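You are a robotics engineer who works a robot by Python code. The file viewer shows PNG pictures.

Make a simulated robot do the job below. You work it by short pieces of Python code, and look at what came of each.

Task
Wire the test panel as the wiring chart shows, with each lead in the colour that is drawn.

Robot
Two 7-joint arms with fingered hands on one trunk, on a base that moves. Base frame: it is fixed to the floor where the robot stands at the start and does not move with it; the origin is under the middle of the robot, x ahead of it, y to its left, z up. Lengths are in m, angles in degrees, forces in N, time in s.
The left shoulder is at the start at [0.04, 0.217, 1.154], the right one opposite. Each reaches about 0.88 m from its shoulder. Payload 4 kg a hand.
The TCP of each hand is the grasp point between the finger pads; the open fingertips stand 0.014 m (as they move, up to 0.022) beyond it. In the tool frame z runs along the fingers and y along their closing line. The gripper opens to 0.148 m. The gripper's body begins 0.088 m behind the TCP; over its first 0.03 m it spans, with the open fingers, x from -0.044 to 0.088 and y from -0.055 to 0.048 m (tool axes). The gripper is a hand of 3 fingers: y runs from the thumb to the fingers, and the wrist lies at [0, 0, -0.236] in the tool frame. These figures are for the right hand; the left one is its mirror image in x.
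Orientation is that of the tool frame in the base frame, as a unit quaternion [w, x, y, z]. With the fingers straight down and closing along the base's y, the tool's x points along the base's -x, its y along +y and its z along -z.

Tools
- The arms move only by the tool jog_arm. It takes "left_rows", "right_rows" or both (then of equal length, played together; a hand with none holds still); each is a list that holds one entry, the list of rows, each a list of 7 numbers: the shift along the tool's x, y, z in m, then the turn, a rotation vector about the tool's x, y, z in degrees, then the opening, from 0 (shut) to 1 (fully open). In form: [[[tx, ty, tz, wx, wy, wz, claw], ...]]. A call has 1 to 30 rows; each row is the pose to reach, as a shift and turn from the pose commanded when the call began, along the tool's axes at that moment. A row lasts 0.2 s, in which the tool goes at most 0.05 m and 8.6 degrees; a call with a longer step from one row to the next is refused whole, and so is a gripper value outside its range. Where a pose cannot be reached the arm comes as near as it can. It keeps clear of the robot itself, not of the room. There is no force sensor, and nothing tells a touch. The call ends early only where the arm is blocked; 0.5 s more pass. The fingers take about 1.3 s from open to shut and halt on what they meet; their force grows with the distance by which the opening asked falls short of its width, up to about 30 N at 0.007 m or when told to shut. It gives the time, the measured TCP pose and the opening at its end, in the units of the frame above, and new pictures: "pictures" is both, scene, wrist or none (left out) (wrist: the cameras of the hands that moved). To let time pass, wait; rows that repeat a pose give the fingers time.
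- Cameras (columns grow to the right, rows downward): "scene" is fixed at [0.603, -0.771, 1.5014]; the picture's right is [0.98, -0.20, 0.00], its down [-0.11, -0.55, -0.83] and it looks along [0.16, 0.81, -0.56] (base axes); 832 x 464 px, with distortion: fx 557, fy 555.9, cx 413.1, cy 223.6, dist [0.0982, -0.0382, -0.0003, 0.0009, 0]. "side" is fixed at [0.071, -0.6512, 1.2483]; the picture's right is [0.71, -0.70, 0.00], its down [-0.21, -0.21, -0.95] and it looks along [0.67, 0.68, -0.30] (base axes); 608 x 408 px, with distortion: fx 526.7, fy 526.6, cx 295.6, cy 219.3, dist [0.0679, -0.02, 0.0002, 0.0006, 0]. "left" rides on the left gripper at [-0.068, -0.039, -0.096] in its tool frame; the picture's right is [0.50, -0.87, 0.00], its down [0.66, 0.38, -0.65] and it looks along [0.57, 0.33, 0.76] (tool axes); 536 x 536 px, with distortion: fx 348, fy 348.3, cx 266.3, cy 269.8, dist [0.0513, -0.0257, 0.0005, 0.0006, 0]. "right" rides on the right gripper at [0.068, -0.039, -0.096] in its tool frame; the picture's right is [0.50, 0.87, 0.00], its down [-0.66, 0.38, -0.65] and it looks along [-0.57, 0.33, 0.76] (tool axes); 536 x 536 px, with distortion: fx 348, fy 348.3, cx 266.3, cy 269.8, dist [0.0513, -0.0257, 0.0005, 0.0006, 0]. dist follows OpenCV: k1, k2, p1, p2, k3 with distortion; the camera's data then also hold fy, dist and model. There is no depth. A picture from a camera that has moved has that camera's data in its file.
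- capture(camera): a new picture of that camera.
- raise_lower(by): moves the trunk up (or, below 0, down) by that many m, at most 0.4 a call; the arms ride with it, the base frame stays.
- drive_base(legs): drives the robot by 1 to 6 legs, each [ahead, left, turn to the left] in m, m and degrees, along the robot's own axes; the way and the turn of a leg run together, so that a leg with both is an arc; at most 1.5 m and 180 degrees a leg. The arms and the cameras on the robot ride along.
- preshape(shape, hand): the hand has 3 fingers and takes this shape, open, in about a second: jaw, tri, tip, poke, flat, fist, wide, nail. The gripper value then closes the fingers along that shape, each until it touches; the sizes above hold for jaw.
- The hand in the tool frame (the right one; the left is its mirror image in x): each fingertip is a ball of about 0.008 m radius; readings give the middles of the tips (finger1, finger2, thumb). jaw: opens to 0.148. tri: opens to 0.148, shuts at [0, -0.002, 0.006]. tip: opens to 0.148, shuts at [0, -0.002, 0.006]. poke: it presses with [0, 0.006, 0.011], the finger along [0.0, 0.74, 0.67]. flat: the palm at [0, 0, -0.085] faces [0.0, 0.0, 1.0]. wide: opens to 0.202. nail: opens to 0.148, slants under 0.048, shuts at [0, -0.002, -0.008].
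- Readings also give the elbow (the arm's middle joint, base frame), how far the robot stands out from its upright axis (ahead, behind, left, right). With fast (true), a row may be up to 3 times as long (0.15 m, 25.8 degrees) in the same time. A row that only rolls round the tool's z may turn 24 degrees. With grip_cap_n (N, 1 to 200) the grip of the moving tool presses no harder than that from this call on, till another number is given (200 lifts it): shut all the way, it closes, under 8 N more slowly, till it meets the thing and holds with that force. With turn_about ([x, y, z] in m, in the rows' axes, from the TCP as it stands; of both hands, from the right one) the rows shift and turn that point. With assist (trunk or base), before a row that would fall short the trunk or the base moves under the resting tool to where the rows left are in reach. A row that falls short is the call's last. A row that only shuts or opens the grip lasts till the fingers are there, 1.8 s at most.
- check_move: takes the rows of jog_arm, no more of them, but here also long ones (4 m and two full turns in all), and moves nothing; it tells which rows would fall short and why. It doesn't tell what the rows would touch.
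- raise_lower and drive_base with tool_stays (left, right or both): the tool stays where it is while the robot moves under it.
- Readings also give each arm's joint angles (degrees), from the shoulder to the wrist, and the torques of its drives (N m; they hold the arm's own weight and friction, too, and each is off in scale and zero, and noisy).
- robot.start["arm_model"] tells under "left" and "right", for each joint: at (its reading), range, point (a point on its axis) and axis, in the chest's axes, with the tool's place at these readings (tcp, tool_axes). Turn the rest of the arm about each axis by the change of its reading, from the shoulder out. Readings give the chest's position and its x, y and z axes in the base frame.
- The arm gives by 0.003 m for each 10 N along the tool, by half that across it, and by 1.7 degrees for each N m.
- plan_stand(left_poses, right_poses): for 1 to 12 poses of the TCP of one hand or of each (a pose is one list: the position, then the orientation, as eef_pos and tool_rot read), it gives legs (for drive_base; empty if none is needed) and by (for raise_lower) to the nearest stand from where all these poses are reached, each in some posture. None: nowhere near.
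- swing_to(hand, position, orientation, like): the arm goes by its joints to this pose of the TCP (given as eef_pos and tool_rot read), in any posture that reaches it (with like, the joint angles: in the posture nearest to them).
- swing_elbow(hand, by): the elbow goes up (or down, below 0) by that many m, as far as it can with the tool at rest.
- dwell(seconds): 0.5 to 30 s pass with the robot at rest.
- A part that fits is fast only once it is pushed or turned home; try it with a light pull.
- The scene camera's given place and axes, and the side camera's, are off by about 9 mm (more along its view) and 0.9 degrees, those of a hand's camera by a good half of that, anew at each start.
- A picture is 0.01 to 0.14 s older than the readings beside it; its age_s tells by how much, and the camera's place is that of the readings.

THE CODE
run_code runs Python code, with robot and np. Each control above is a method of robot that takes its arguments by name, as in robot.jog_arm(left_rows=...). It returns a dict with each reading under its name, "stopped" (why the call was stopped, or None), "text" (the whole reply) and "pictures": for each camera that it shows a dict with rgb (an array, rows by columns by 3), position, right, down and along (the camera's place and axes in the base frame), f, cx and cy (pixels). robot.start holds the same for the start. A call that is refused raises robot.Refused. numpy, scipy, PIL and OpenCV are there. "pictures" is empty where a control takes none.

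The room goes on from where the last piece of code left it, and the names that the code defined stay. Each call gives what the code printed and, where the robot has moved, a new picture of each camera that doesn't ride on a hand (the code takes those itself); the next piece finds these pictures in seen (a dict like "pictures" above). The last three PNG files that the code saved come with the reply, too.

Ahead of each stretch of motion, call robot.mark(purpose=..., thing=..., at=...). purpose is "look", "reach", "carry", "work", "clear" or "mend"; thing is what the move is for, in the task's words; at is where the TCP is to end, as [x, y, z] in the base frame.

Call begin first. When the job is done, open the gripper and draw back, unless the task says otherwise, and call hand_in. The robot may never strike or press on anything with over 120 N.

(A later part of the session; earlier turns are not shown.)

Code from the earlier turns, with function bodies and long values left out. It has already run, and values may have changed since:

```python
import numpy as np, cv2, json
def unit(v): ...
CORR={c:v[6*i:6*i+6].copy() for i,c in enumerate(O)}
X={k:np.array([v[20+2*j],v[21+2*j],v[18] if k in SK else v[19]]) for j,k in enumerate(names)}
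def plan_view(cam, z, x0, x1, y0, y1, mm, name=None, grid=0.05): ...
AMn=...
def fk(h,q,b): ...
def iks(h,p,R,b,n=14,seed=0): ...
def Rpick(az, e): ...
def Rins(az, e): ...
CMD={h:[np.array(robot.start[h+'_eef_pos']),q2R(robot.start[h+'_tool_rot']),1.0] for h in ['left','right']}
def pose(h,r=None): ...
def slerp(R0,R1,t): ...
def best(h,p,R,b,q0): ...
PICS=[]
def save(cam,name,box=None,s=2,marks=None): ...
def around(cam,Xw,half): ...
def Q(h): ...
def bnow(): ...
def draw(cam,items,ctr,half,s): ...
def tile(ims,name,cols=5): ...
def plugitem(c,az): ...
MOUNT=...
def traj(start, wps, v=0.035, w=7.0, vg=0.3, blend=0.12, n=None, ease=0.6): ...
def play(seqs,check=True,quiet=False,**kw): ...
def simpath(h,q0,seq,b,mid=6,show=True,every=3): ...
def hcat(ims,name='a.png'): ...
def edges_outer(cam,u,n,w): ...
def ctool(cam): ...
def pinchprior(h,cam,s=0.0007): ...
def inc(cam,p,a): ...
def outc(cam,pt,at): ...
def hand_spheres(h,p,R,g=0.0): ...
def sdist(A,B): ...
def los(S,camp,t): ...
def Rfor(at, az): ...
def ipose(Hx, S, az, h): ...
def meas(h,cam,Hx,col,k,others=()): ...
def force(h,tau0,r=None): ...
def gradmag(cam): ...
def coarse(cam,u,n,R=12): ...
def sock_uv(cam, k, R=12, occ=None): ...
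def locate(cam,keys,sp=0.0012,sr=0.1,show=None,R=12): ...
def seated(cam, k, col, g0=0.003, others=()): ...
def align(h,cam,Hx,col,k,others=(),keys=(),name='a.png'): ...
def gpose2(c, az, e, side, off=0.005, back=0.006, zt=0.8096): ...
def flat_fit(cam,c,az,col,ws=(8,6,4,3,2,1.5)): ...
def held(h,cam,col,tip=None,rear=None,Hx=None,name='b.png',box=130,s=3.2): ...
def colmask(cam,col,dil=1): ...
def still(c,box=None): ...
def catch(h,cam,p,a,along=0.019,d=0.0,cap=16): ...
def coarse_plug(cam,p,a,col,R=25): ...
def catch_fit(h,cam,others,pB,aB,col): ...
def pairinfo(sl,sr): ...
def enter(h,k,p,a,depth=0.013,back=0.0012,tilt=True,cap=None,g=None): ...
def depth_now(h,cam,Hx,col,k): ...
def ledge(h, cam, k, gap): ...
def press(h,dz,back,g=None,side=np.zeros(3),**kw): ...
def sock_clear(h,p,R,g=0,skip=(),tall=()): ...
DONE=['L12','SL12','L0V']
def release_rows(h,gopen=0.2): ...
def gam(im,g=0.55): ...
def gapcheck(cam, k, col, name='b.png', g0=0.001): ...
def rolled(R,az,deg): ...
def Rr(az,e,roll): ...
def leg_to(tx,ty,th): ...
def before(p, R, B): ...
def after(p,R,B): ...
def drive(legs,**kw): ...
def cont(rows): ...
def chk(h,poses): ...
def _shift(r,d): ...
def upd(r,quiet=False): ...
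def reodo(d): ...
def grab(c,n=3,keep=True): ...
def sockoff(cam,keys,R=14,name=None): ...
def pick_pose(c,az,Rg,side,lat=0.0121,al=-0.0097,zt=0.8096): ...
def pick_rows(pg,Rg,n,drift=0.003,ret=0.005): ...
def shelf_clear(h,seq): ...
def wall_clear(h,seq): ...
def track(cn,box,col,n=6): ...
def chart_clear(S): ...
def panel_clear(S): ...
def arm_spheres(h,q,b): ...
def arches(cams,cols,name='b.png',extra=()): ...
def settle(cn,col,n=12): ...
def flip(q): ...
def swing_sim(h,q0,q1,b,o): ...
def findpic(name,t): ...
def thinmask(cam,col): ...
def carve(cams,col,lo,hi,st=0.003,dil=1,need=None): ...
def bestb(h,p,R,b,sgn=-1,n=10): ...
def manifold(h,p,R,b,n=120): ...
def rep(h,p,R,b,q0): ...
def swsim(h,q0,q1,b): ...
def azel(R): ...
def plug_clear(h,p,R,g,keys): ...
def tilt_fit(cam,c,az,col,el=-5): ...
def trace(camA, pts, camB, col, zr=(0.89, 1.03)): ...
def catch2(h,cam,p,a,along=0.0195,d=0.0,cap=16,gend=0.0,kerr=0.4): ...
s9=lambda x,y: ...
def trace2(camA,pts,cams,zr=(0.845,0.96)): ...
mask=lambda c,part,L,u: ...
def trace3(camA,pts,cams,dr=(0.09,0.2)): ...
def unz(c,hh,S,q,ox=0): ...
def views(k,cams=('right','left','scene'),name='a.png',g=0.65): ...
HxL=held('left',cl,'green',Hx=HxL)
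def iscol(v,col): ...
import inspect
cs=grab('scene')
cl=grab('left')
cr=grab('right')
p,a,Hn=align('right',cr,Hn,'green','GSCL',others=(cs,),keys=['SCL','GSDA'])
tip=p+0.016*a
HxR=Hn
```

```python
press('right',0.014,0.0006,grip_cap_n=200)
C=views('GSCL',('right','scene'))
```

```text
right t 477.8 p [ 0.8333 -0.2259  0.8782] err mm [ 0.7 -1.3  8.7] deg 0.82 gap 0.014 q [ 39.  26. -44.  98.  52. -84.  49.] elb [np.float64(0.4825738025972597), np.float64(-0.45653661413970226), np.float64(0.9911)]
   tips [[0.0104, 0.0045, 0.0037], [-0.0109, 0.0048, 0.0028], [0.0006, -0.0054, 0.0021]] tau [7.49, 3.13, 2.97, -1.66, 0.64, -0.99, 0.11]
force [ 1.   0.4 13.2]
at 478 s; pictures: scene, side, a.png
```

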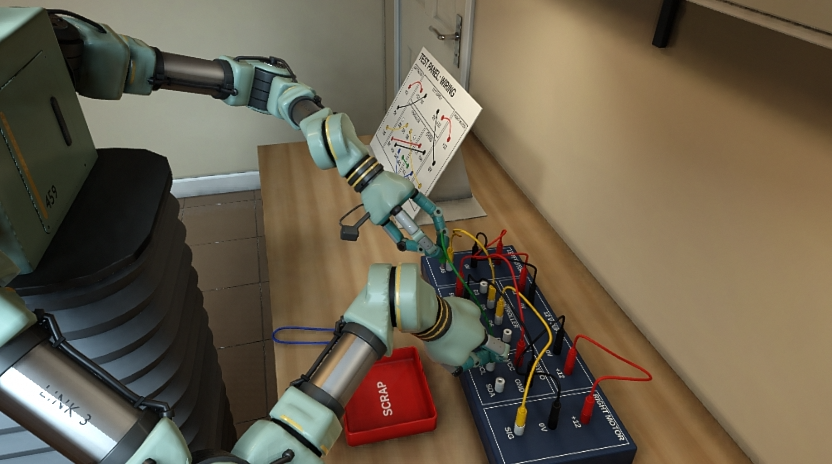

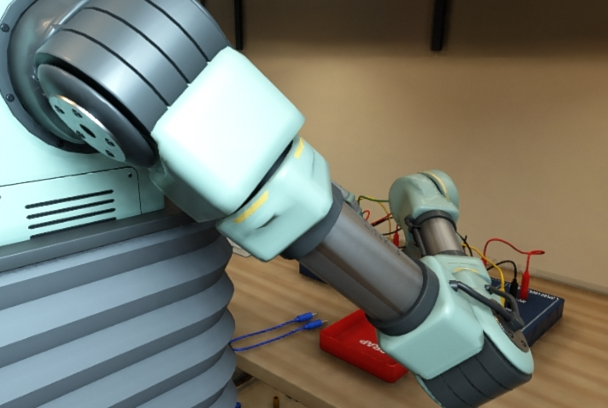

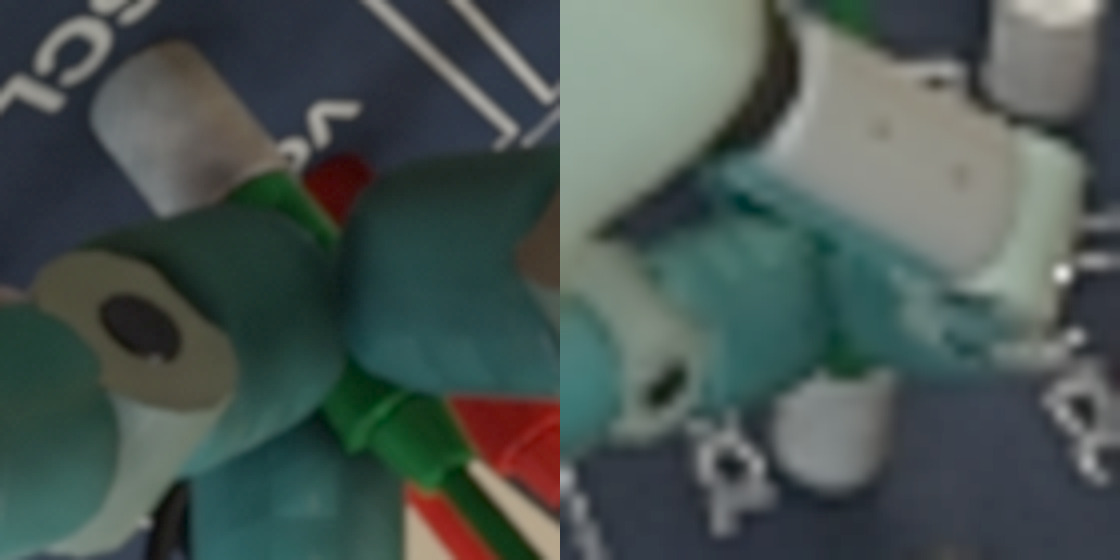

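```python
cr=grab('right')
gapcheck(cr,'GSCL','green')
cl=grab('left')
HxL2=held('left',cl,'green',Hx=HxL,name='c.png')
print(HxL2)
b=bnow()
for az in (-10,-15,-20,-25,-30):
    p_,R_=ipose(HxL,X['SCL'],az,0.014); pl,Rl=ipose(HxL,X['SCL'],az,-0.016)
    print(az,p_.round(3),sock_clear('left',pl,Rl,0,skip=('SCL',),tall=DONE+['GSCL']),plug_clear('left',pl,Rl,0.16,['GSCL','D6','GND','VCC']),np.round(best('left',p_,R_,b,Q('left'))[0]))
```

```text
GSCL gap mm -1.7 lean [ 0.3 -0.2]
world [ 0.7977 -0.0751  0.9408] [-0.009  0.001 -1.   ] | in hand [  2.1 -11.7  22.9] [ 0.077 -0.788  0.611] theta 52 pinch above shoulder 23.4 axis beyond tips 7.0
(array([ 0.0021, -0.0117,  0.0229]), array([ 0.0772, -0.7876,  0.6113]))
-10 [ 0.831 -0.171  0.913] ([(0.0226, 'GSCL'), (0.0248, 'SDA')], 0.0188) [('GSCL', 16.1, 16.1), ('D6', 32.0, 36.0), ('GND', 31.8, 24.1), ('VCC', 42.5, 46.3)] 27.0
-15 [ 0.831 -0.17   0.913] ([(0.024, 'GSCL'), (0.0246, 'SDA')], 0.0188) [('GSCL', 17.6, 17.9), ('D6', 30.7, 34.4), ('GND', 29.9, 20.9), ('VCC', 43.9, 47.7)] 30.0
-20 [ 0.831 -0.169  0.913] ([(0.0245, 'SDA'), (0.0255, 'GSCL')], 0.0188) [('GSCL', 19.4, 19.7), ('D6', 29.5, 31.9), ('GND', 28.0, 18.3), ('VCC', 45.3, 49.2)] 32.0
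-25 [ 0.831 -0.169  0.913] ([(0.0243, 'SDA'), (0.0269, 'GSCL')], 0.0188) [('GSCL', 20.2, 21.7), ('D6', 27.6, 29.5), ('GND', 26.8, 16.5), ('VCC', 46.8, 50.7)] 34.0
-30 [ 0.832 -0.168  0.913] ([(0.0228, 'SDA'), (0.0273, 'GND')], 0.0188) [('GSCL', 21.1, 23.9), ('D6', 25.4, 27.2), ('GND', 26.2, 15.7), ('VCC', 48.4, 52.2)] 36.0
at 478 s; pictures: b.png, c.png
```

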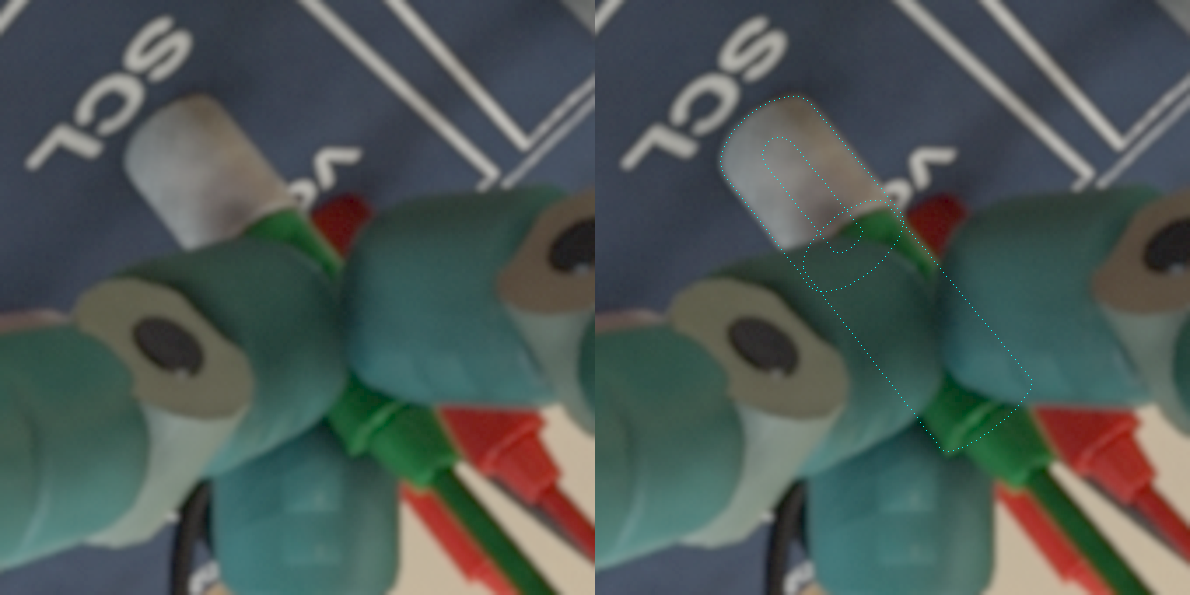

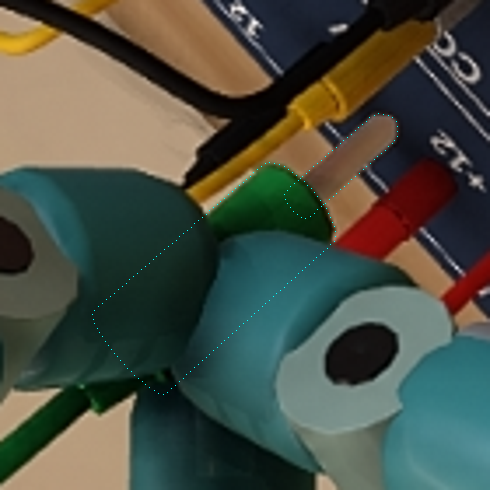

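```python
DONE.append('GSCL'); HxL=HxL2
print([(c.id,c.name,c.st['t']) for c in PICS[-16:]])
c1=[c for c in PICS if c.name=='scene' and abs(c.st['t']-470.8)<0.05][-1]; c2=[c for c in PICS if c.name=='side' and abs(c.st['t']-470.8)<0.05][-1]
ims=[]
for nm,c0 in (('Ba',[0.664,-0.074,0.806]),('Bb',[0.657,-0.103,0.806])):
    for cam in (c1,c2):
        cam.set(CORR[cam.name]); c,az=flat_fit(cam,np.array(c0),-6,'blue',ws=(3,2,1.5,1.5)); print(nm,cam.name,c.round(4),round(az,1)); ims.append(draw(cam,[plugitem(c,az)],c,35,5))
tile(ims,'a.png',cols=4)
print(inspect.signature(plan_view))
```

```text
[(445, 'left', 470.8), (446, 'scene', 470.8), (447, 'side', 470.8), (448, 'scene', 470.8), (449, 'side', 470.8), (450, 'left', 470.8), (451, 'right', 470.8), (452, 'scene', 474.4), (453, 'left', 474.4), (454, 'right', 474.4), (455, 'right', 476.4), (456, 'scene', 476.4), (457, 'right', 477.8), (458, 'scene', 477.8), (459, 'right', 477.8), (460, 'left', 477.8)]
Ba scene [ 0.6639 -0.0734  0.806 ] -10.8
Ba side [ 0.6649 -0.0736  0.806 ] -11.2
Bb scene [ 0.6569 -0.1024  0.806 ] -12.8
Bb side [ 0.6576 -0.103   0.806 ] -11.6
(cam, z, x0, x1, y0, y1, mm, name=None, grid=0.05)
at 478 s; pictures: a.png
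```

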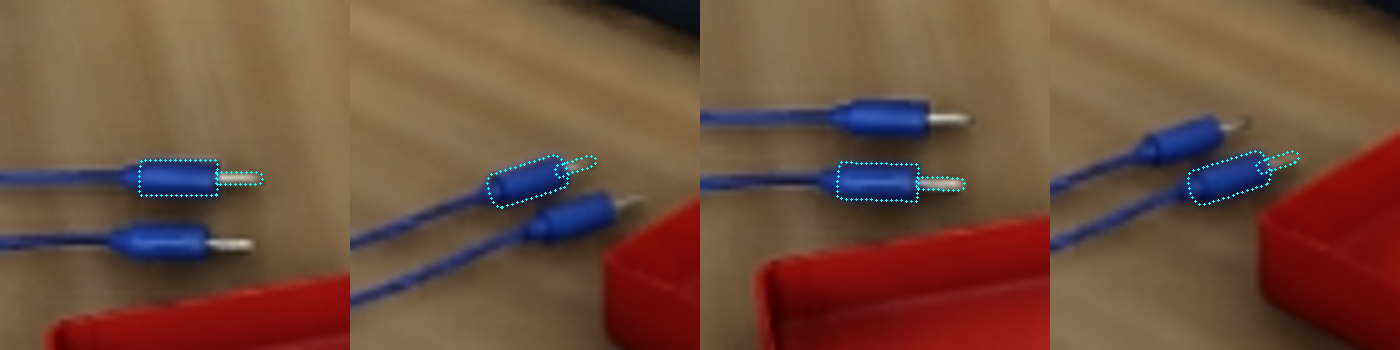

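```python
Ba=np.array([0.6643,-0.0735,0.806]); Bb=np.array([0.6572,-0.1027,0.806]); azB=-11.3
A=plan_view(c1,0.83,0.5,0.8,-0.32,0.0,0.4,name='a.png')
cs=grab('scene')
A=plan_view(cs,0.803,0.45,0.8,-0.22,0.05,0.4,name='b.png')
b=bnow()
Rg=Rpick(azB,47); pg,n=pick_pose(Ba,azB,Rg,+1)
print(pg)
for h in ('left','right'):
    for mg,q in iks(h,pg,Rg,b,n=24)[:8]: print(h,round(mg),np.round(q), fk(h,q,b)[2][3].round(2))
    print(AMn[h]['rng'].tolist())
```

```text
[ 0.6589 -0.0673  0.8207]
left 25 [  52.   25.  -97.  119.   38. -103.  -59.] [0.51 0.24 1.03]
left 25 [  30.   23.  -70.  119.   31. -104.  -85.] [0.43 0.23 0.94]
left 25 [  17.   16.  -54.  119.   25. -102. -103.] [0.37 0.19 0.9 ]
left 25 [   9.    9.  -42.  119.   21. -100. -118.] [0.32 0.15 0.88]
left 25 [   5.    4.  -36.  119.   19.  -98. -126.] [0.3  0.12 0.88]
left 24 [ 10.  11. -44. 119. 140. 100.   4.] [0.33 0.16 0.89]
left 19 [ 27.  22. -67. 119. 145. 104.  27.] [0.42 0.22 0.94]
left 17 [ -1.  -6. -26. 119. 138.  93. -19.] [0.27 0.06 0.88]
[[-66.0, 170.0], [-23.0, 147.0], [-147.0, 147.0], [2.0, 144.0], [-164.0, 164.0], [-164.0, 164.0], [-172.0, 172.0]]
right 27 [ 45.   4. -89. 103. 133. 135.  48.] [ 0.51 -0.31  0.98]
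right 22 [  23.   -1.  -64.  103.   24. -127.  -66.] [ 0.4  -0.28  0.91]
right 21 [ 21.  -2. -61. 103. 112. 125.  21.] [ 0.39 -0.28  0.9 ]
right 16 [  14.   -7.  -53.  103.    9. -118.  -83.] [ 0.36 -0.25  0.9 ]
right 15 [  13.   -8.  -51.  103.    6. -116.  -86.] [ 0.35 -0.25  0.89]
right 12 [  9. -11. -46. 103. 108. 111.  14.] [ 0.33 -0.23  0.89]
right 12 [  83.  -11. -134.  103.   74. -103.   -1.] [ 0.6  -0.22  1.18]
right 8 [   6.  -15.  -42.  103.   -7. -105. -102.] [ 0.3  -0.21  0.9 ]
[[-66.0, 170.0], [-23.0, 147.0], [-147.0, 147.0], [2.0, 144.0], [-164.0, 164.0], [-164.0, 164.0], [-172.0, 172.0]]
at 478 s; pictures: a.png, b.png
```

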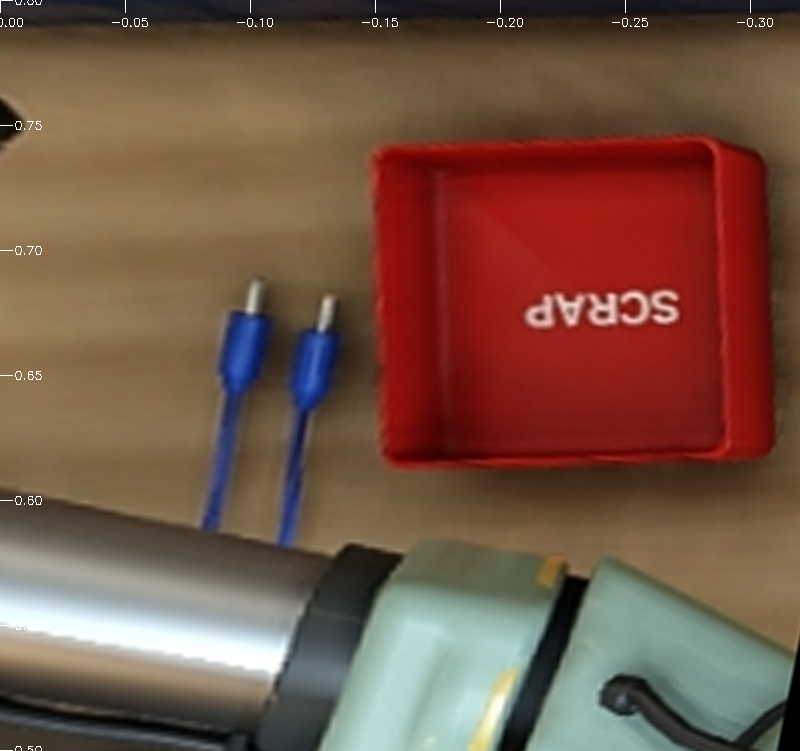

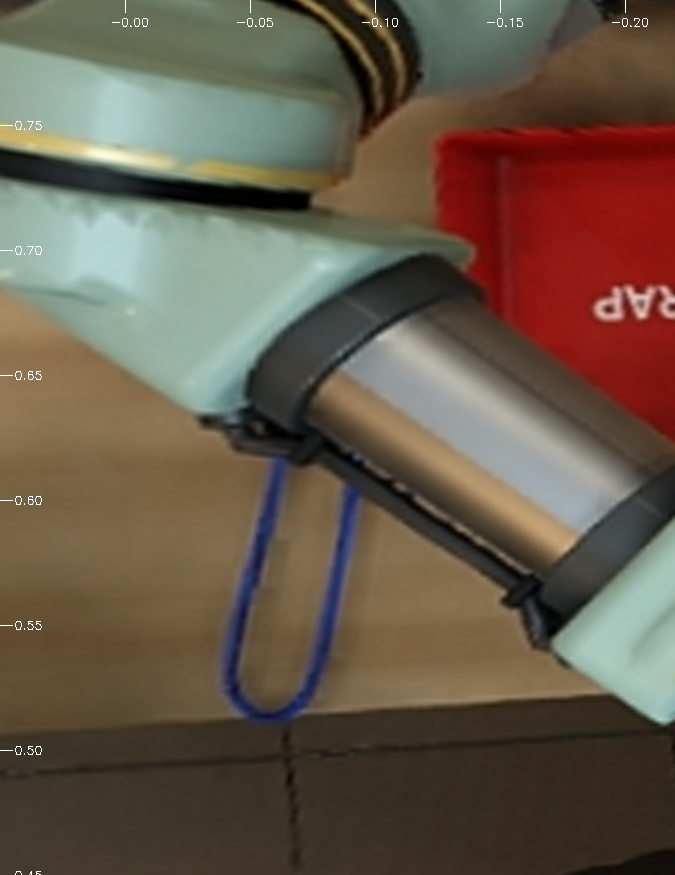

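```python
cd=grab('side')
hcat([gam(save(cl,None,s=1.3),0.7),gam(save(cr,None,s=1.3),0.7)],'c.png')
hcat([gam(save(cs,None,box=(400,190,600,390),s=4),0.7),gam(save(cd,None,box=(320,140,480,300),s=5),0.7)],'b.png')
G=carve([cs,cd,cl,cr],'green',lo=(0.70,-0.30,0.88),hi=(0.92,0.0,1.1),st=0.003,dil=1,need=2)
print(len(G)); 
for y in np.arange(-0.25,-0.03,0.02):
    g=G[(abs(G[:,1]-y)<0.005)]
    if len(g): print(round(y,2),len(g),g.min(0).round(3),g.max(0).round(3))
```

```text
12245
-0.25 1206 [ 0.7   -0.255  0.88 ] [ 0.859 -0.246  1.087]
-0.23 842 [ 0.7   -0.234  0.88 ] [ 0.862 -0.228  1.078]
-0.21 617 [ 0.706 -0.213  0.901] [ 0.826 -0.207  1.072]
-0.19 526 [ 0.724 -0.195  0.928] [ 0.802 -0.186  1.066]
-0.17 257 [ 0.76  -0.174  0.994] [ 0.793 -0.168  1.057]
-0.15 14 [ 0.718 -0.153  0.997] [ 0.787 -0.147  1.03 ]
-0.13 20 [ 0.721 -0.132  1.003] [ 0.742 -0.126  1.033]
-0.11 50 [ 0.721 -0.114  1.003] [ 0.754 -0.108  1.03 ]
-0.09 56 [ 0.709 -0.093  0.967] [ 0.799 -0.087  1.048]
-0.07 129 [ 0.7   -0.075  0.952] [ 0.811 -0.066  1.096]
-0.05 219 [ 0.7   -0.054  0.961] [ 0.814 -0.048  1.099]
at 478 s; pictures: c.png, b.png
```

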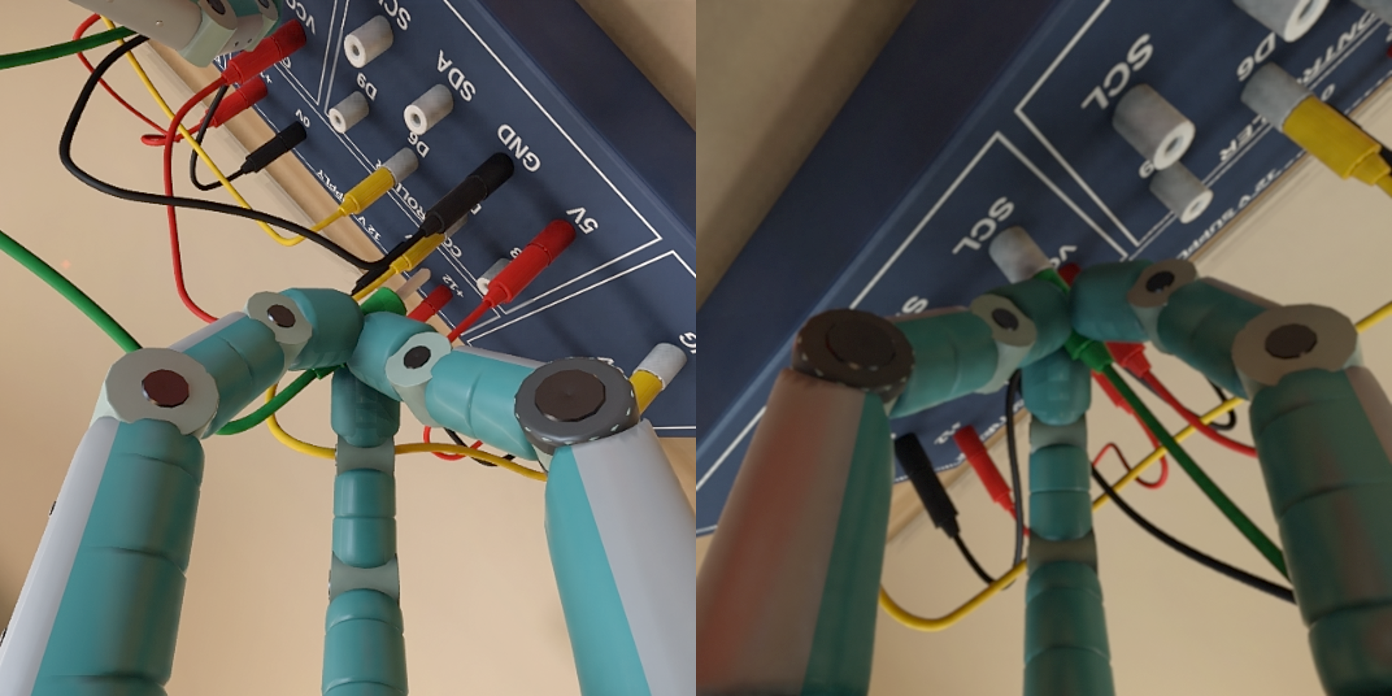

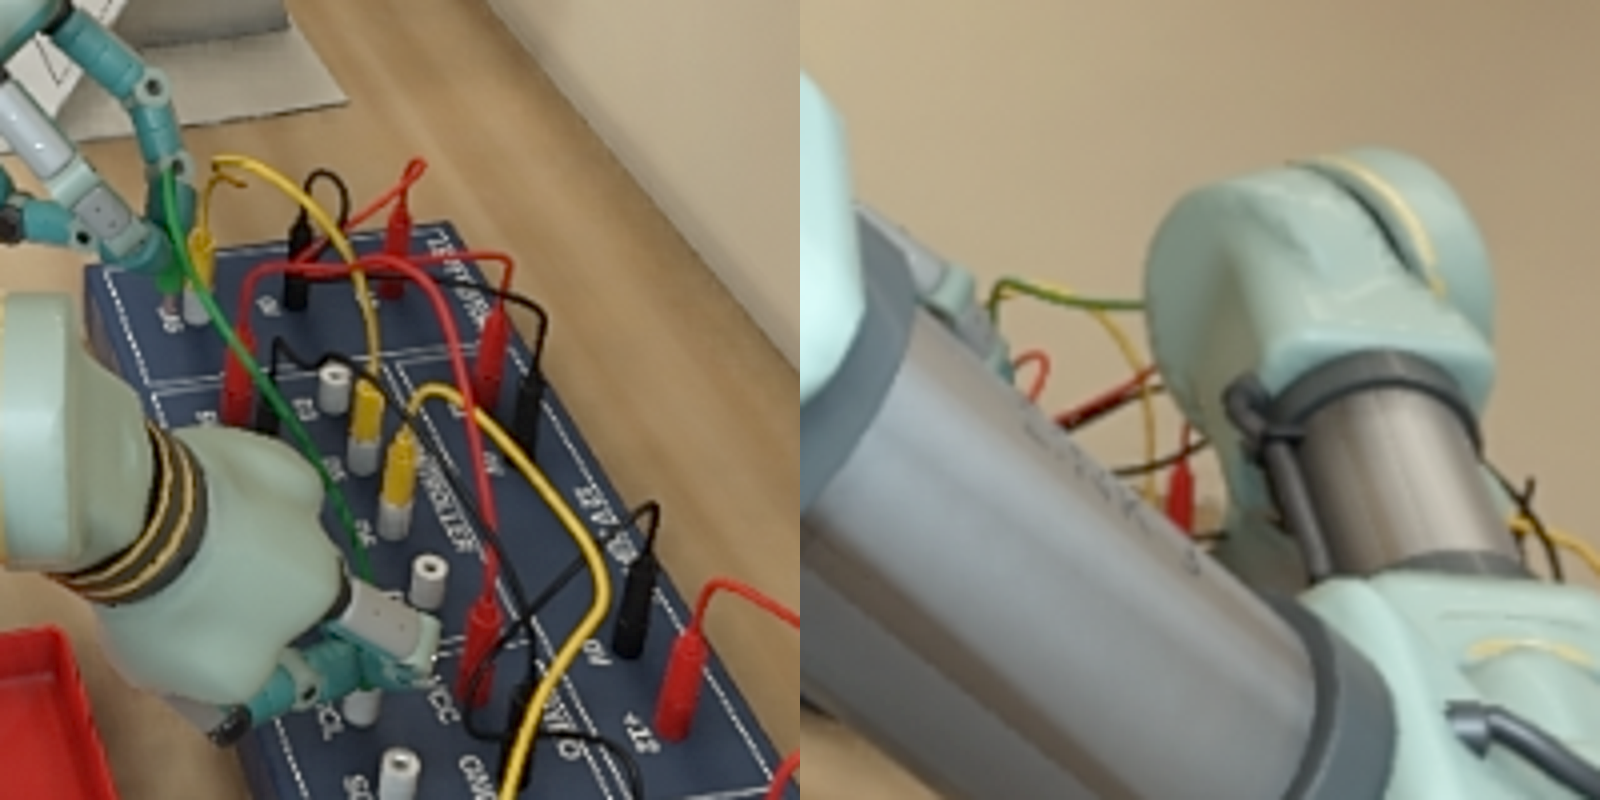

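```python
b=bnow()
pc,Rc,g=CMD['right']; pm=pose('right')[0]; bk=-unit(Rc[:,2]*[1,1,0])
rel=[(0.5*(pc+pm),Rc,0.05),(pm+[0,0,.002],Rc,0.11),(pm+[0,0,.006]+bk*.004,Rc,0.15),(pm+[0,0,.011]+bk*.014,Rc,0.16)]
pRw=np.array([0.735,-0.285,0.975]); RRw=Rins(34,41)
sr=rel+traj(rel[-1],[(pm+[0,0,.028]+bk*.05,slerp(Rc,RRw,0.2),0.2),(pRw,RRw,0.28)],n=8)
pL,RL=ipose(HxL,X['SCL'],-20,0.014)
s0=tuple(CMD['left'])
sl=[s0]*5+traj(s0,[(np.array([0.803,-0.145,0.94]),slerp(s0[1],RL,0.7),0),(pL,RL,0)],n=9)
sr=sr+[sr[-1]]*(len(sl)-len(sr))
print([round(sdist(hand_spheres('left',*a_),hand_spheres('right',*b_)),3) for a_,b_ in zip(sl,sr)])
print([sock_clear('left',*x,skip=('SCL',),tall=DONE)[0][0] for x in sl[5:]])
print([sock_clear('right',*x,skip=('GSCL',),tall=DONE)[0][0] for x in sr[:8]])
print(simpath('left',Q('left'),sl,b,show=False),simpath('right',Q('right'),sr,b,show=False))
# view of SCL from the right camera at its waiting pose
cp=pRw+RRw@MOUNT['right'][0]; cR=RRw@MOUNT['right'][1]; Z=(X['SCL']+[0,0,.015]-cp)@cR; print(348*Z[:2]/Z[2]+[266,270],Z[2], los(hand_spheres('left',pL,RL,0),cp,X['SCL']+[0,0,.016]),los(hand_spheres('right',pRw,RRw,0.28)[6:],cp,X['SCL']+[0,0,.016]))
```

```text
[np.float64(0.101), np.float64(0.098), np.float64(0.097), np.float64(0.097), np.float64(0.099), np.float64(0.093), np.float64(0.083), np.float64(0.076), np.float64(0.072), np.float64(0.059), np.float64(0.051), np.float64(0.043), np.float64(0.035), np.float64(0.031)]
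[(0.0673, 'GND'), (0.0616, 'GND'), (0.057, 'GND'), (0.0557, 'GND'), (0.0561, 'GND'), (0.0558, 'GND'), (0.0528, 'SDA'), (0.0439, 'GSCL'), (0.0369, 'GSCL')]
[(0.0188, 'GSDA'), (0.0218, 'GSDA'), (0.0236, 'GSDA'), (0.0266, 'GSDA'), (0.0312, 'GSDA'), (0.0409, 'GSDA'), (0.0561, 'GSDA'), (0.0751, 'GSDA')]
(np.float64(33.807460620833226), array([ 57.287 ,  10.8075, -77.605 ,  90.3655,  35.3018, -77.7314,  89.9334])) (np.float64(19.945603166451335), array([ 33.3913,  48.6633, -36.6352, 124.0544,  68.754 , -77.0024,  41.9584]))
[318.0875  81.756 ] 0.24796202451586694 0.005007658854618159 0.03236449073047218
at 478 s; pictures: none, as the robot has not moved
```

```python
pRw=np.array([0.735,-0.305,0.975]); RRw=Rins(36,41)
sr=rel+traj(rel[-1],[(pm+[0,0,.028]+bk*.05,slerp(Rc,RRw,0.2),0.2),(pRw,RRw,0.28)],n=8)
sr=sr+[sr[-1]]*(len(sl)-len(sr))
print([round(float(sdist(hand_spheres('left',*a_),hand_spheres('right',*b_))),3) for a_,b_ in zip(sl,sr)])
mr,qr=simpath('right',Q('right'),sr,b,show=False); ml,ql=simpath('left',Q('left'),sl,b,show=False); print(mr,qr.round(),fk('right',qr,b)[2][[3,5]].round(2),fk('left',ql,b)[2][[3,5]].round(2))
cp=pRw+RRw@MOUNT['right'][0]; cR=RRw@MOUNT['right'][1]; Z=(X['SCL']+[0,0,.015]-cp)@cR; print(348*Z[:2]/Z[2]+[266,270],Z[2], los(hand_spheres('left',pL,RL,0),cp,X['SCL']+[0,0,.016]))
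robot.mark(purpose='clear',thing='green plug in gyro SCL socket',at=[float(v) for v in pRw])
play({'right':sr[:5]},check=False,quiet=True) if False else None
robot.mark(purpose='carry',thing='green lead, plug to controller SCL socket',at=[float(v) for v in pL])
play({'left':sl,'right':sr})
```

```text
[0.101, 0.098, 0.097, 0.097, 0.099, 0.094, 0.088, 0.084, 0.083, 0.073, 0.067, 0.06, 0.052, 0.047]
21.84997274882771 [ 32.  52. -35. 122.  73. -72.  35.] [[ 0.4  -0.6   1.05]
 [ 0.59 -0.41  1.13]] [[ 0.55  0.16  1.05]
 [ 0.66 -0.11  1.06]]
[334.8953  70.4731] 0.2518930747298922 0.012147820823963
left t 481.9 p [ 0.8284 -0.1735  0.9123] err mm [-1.9 -4.  -1. ] deg 0.28 gap 0.0097 q [ 58.  11. -79.  92.  36. -79.  92.] elb [np.float64(0.5580738025972596), np.float64(0.15876338586029773), np.float64(1.053)]
   tips [[-0.0107, 0.0019, 0.0022], [0.0093, 0.003, 0.0035], [0.0001, -0.0051, 0.0023]] tau [12.06, -1.62, 7.98, 3.27, -0.76, 0.04, 0.1]
right t 481.9 p [ 0.7355 -0.3075  0.9744] err mm [ 0.5 -2.5 -0.6] deg 0.39 gap 0.0419 q [ 31.  52. -33. 124.  72. -73.  35.] elb [np.float64(0.3953738025972597), np.float64(-0.5940366141397023), np.float64(1.0477)]
   tips [[0.0247, 0.014, 0.0066], [-0.0244, 0.014, 0.0066], [0.0, -0.0289, 0.0057]] tau [11.59, 7.0, 7.65, 0.79, -0.31, 0.27, 0.12]
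at 482 s; pictures: scene, side
```

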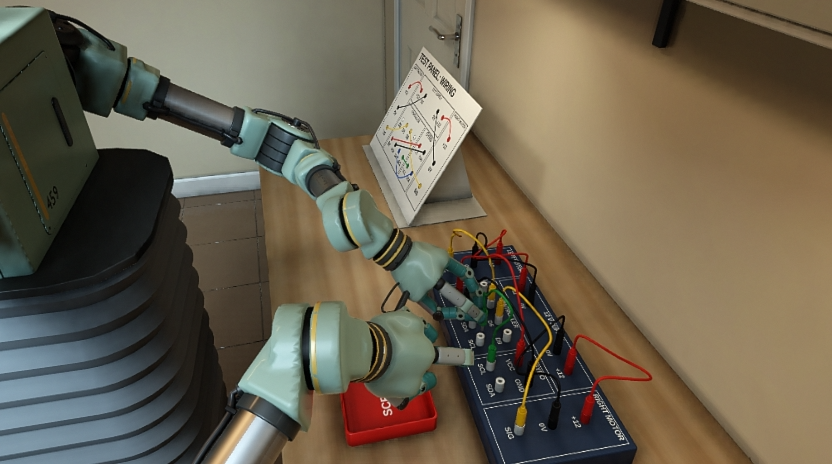

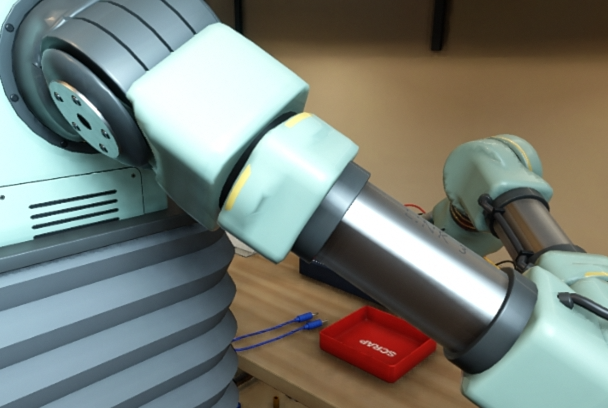

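```python
cs=grab('scene'); cl=grab('left'); cr=grab('right')
locate(cr,['SCL','SDA','GSDA'])
hcat([gam(save(cl,None,s=1.3),0.7),gam(save(cr,None,s=1.3),0.7)],'c.png')
p,a,Hn=align('left',cl,HxL,'green','SCL',others=(cr,),keys=['SDA','D9'])
```

```text
locate [ 1.2  0.9 -0.1] [-0.02  0.03  0.04] res [ 0.3  0.1 -0.  -0.1 -0.7 -0.1]
locate [-1.  -1.6 -0.9] [ 0.01 -0.02 -0.01] res [ 0.  -0.4  0.1  0.6 -0.6  0.8]
own  tip [-0.4 -4.6 14.1] axis [-0.006 -0.019 -1.   ]
  n [83, 42] sd mm [0.65 0.2  0.3 ] deg [0.8 0.4] nuis [ 0.    0.   -0.18 -0.05  0.16 -0.14]
all  tip [-0.3 -4.6 14. ] axis [-0.008 -0.019 -1.   ]
in hand [  1.7 -11.8  23.3] [ 0.058 -0.79   0.61 ] theta 52 moved [-0.4 -0.1  0.4] turned 1.1
at 482 s; pictures: c.png, a.png
```

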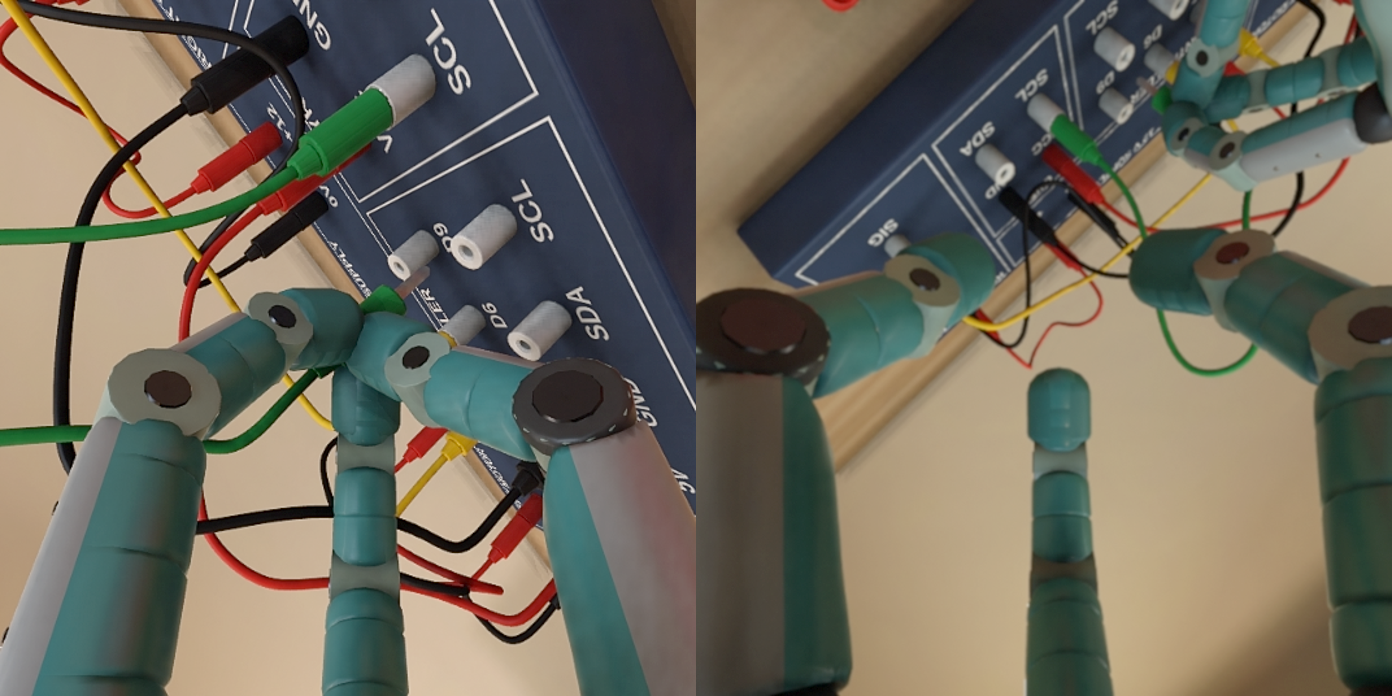

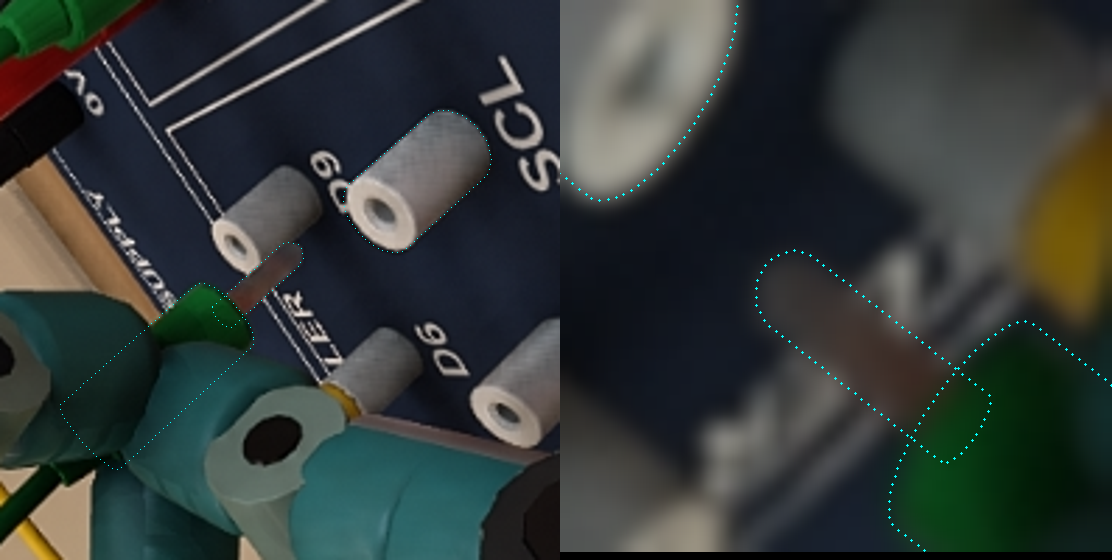

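```python
HxL=Hn
robot.mark(purpose='work',thing='green plug into controller SCL socket',at=[float(v) for v in CMD['left'][0]-[0,0,0.028]])
pc,Rc,g=CMD['left']; tip=p+.016*a; err=pose('left')[0]-pc
q=pc+(X['SCL']+[0,0,0.0055]-tip)+0.5*err*[1,1,0]
play({'left':[(pc+(q-pc)*np.array([.7,.7,.45]),Rc,0),(q,Rc,0)]},check=False)
cl=grab('left'); cr=grab('right'); locate(cr,['SCL','SDA','GSDA'])
p,a,Hn=align('left',cl,HxL,'green','SCL',others=(cr,),keys=['SDA'])
```

```text
left t 482.8 p [ 0.8296 -0.1714  0.9042] err mm [-0.1 -4.5 -0.6] deg 0.33 gap 0.0097 q [ 57.  11. -79.  91.  34. -78.  92.] elb [np.float64(0.5562738025972596), np.float64(0.15636338586029772), np.float64(1.0481)]
   tips [[-0.0107, 0.0019, 0.0022], [0.0093, 0.003, 0.0035], [0.0001, -0.0051, 0.0023]] tau [11.02, -1.42, 7.47, 2.62, -0.91, -0.03, 0.12]
locate [ 1.   0.4 -0.2] [-0.01  0.02  0.04] res [ 0.2  0.1  0.1  0.1 -0.6 -0.2]
locate [-1.4 -0.6 -0.5] [ 0.01 -0.01 -0.  ] res [-0.2 -0.2  0.2  0.8]
own  tip [-0.1 -2.   5.3] axis [-0.003 -0.021 -1.   ]
  n [83, 65] sd mm [0.65 0.2  0.3 ] deg [0.8 0.3] nuis [ 0.   -0.   -0.1   0.44  0.29 -0.25]
all  tip [-0.2 -2.   5.3] axis [-0.006 -0.021 -1.   ]
in hand [  1.6 -11.7  23.3] [ 0.058 -0.788  0.613] theta 52 moved [-0.1  0.  -0. ] turned 0.2
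at 483 s; pictures: scene, side, a.png
```

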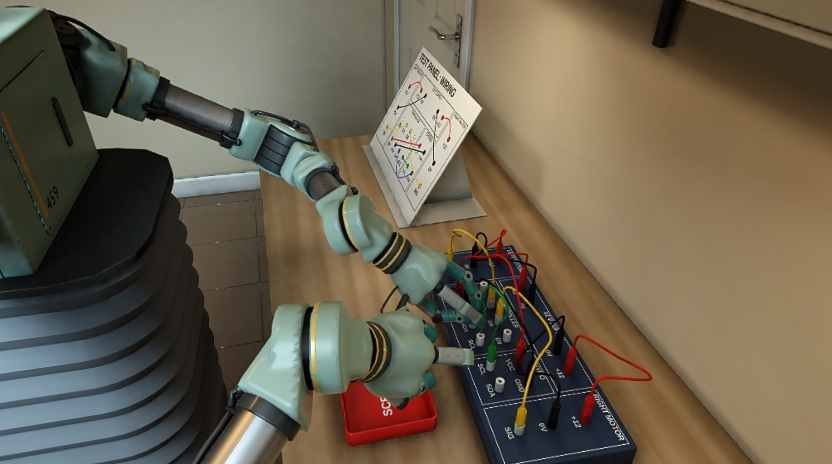

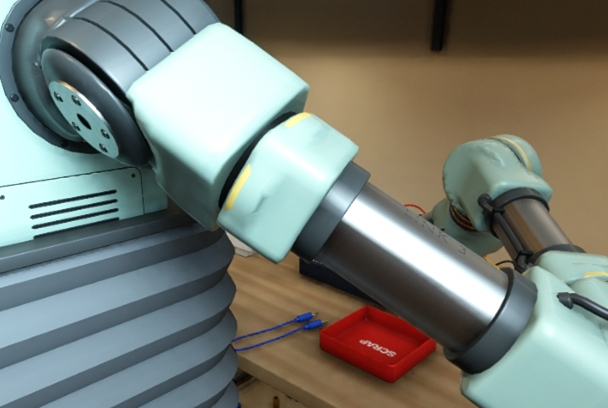

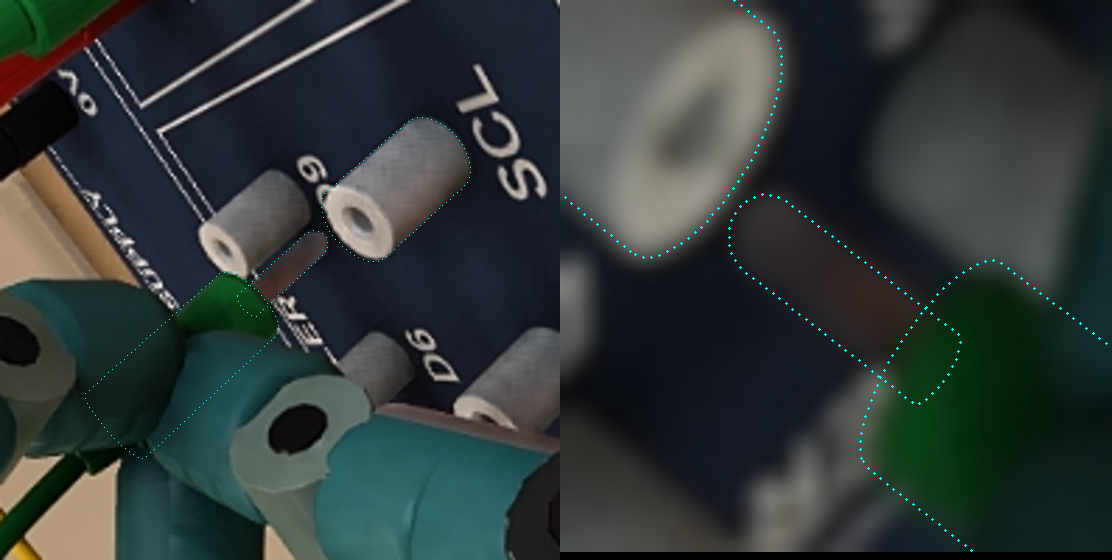

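```python
HxL=Hn; err=pose('left')[0]-CMD['left'][0]
enter('left','SCL',p+0.33*err*[1,1,0],a,depth=0.0135,back=0.0008,tilt=False)
C=views('SCL',('left','right','scene'))
```

```text
left t 484.8 p [ 0.8289 -0.1681  0.889 ] err mm [-0.2 -3.1  3. ] deg 0.28 gap 0.0094 q [ 57.  11. -81.  90.  32. -75.  92.] elb [np.float64(0.5527738025972596), np.float64(0.15756338586029772), np.float64(1.043)]
   tips [[-0.0104, 0.0019, 0.0031], [0.0093, 0.003, 0.0035], [-0.0001, -0.0045, 0.0027]] tau [9.96, -0.86, 5.62, 2.43, -0.2, -0.13, 0.18]
force [ 2.9 -1.4  1.8]
at 485 s; pictures: scene, side, a.png
```

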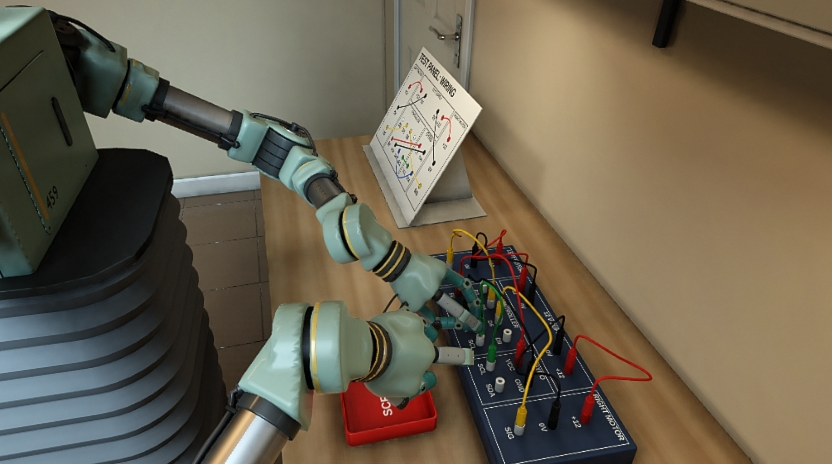

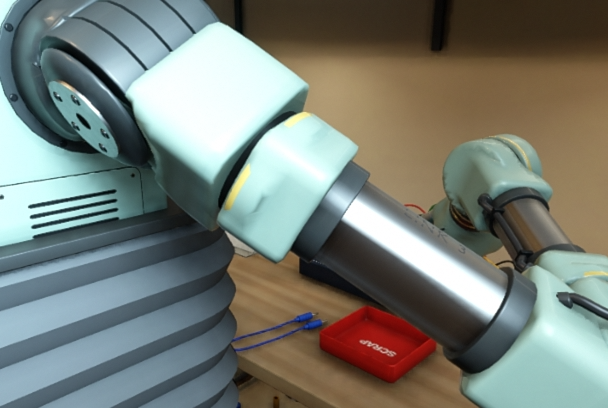

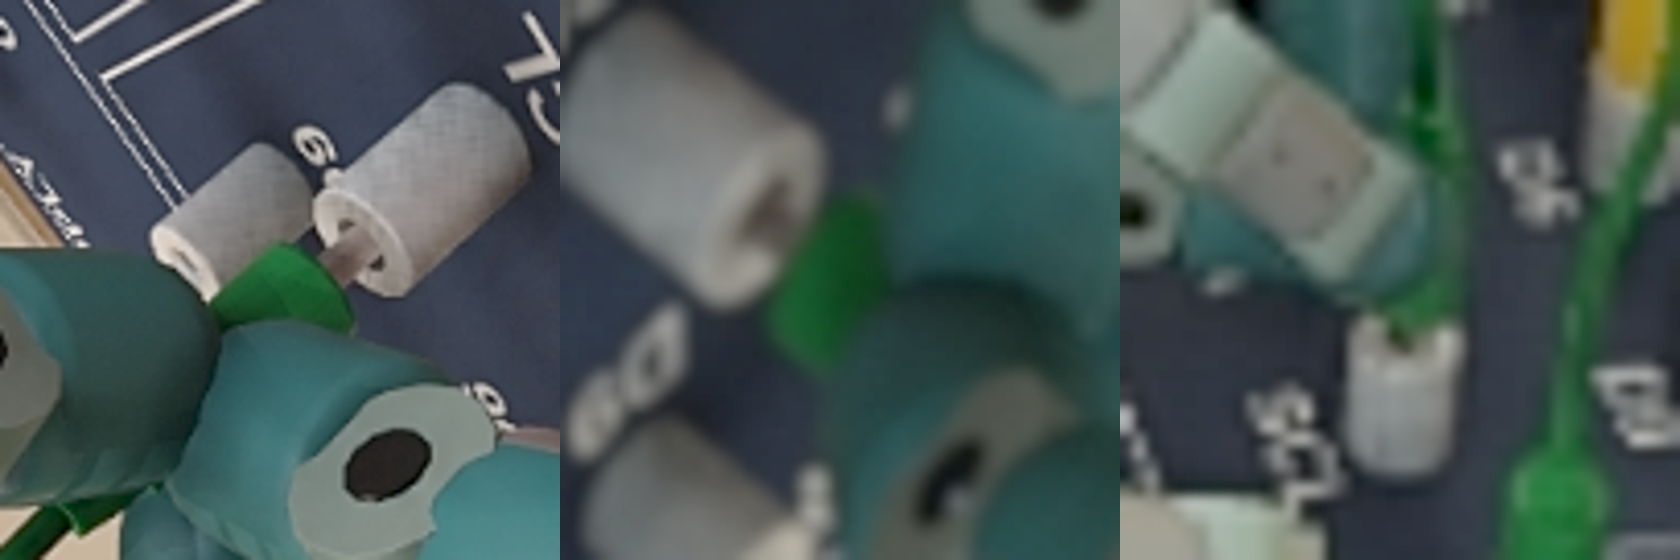

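```python
press('left',0.0145,0.0005,side=np.array([0,-0.0008,0]),grip_cap_n=200)
C=views('SCL',('left','right','scene'))
```

```text
left t 486.2 p [ 0.8296 -0.1696  0.8813] err mm [ 1.  -4.   9.8] deg 0.78 gap 0.0092 q [ 56.  11. -81.  88.  30. -73.  92.] elb [np.float64(0.5496738025972596), np.float64(0.15566338586029774), np.float64(1.0417)]
   tips [[-0.0098, 0.0036, 0.0044], [0.0091, 0.0046, 0.0033], [-0.0002, -0.0008, -0.0003]] tau [5.6, -0.5, 1.3, -0.38, 2.21, -0.08, 0.09]
force [ 3.2 -0.  13.8]
at 486 s; pictures: scene, side, a.png
```

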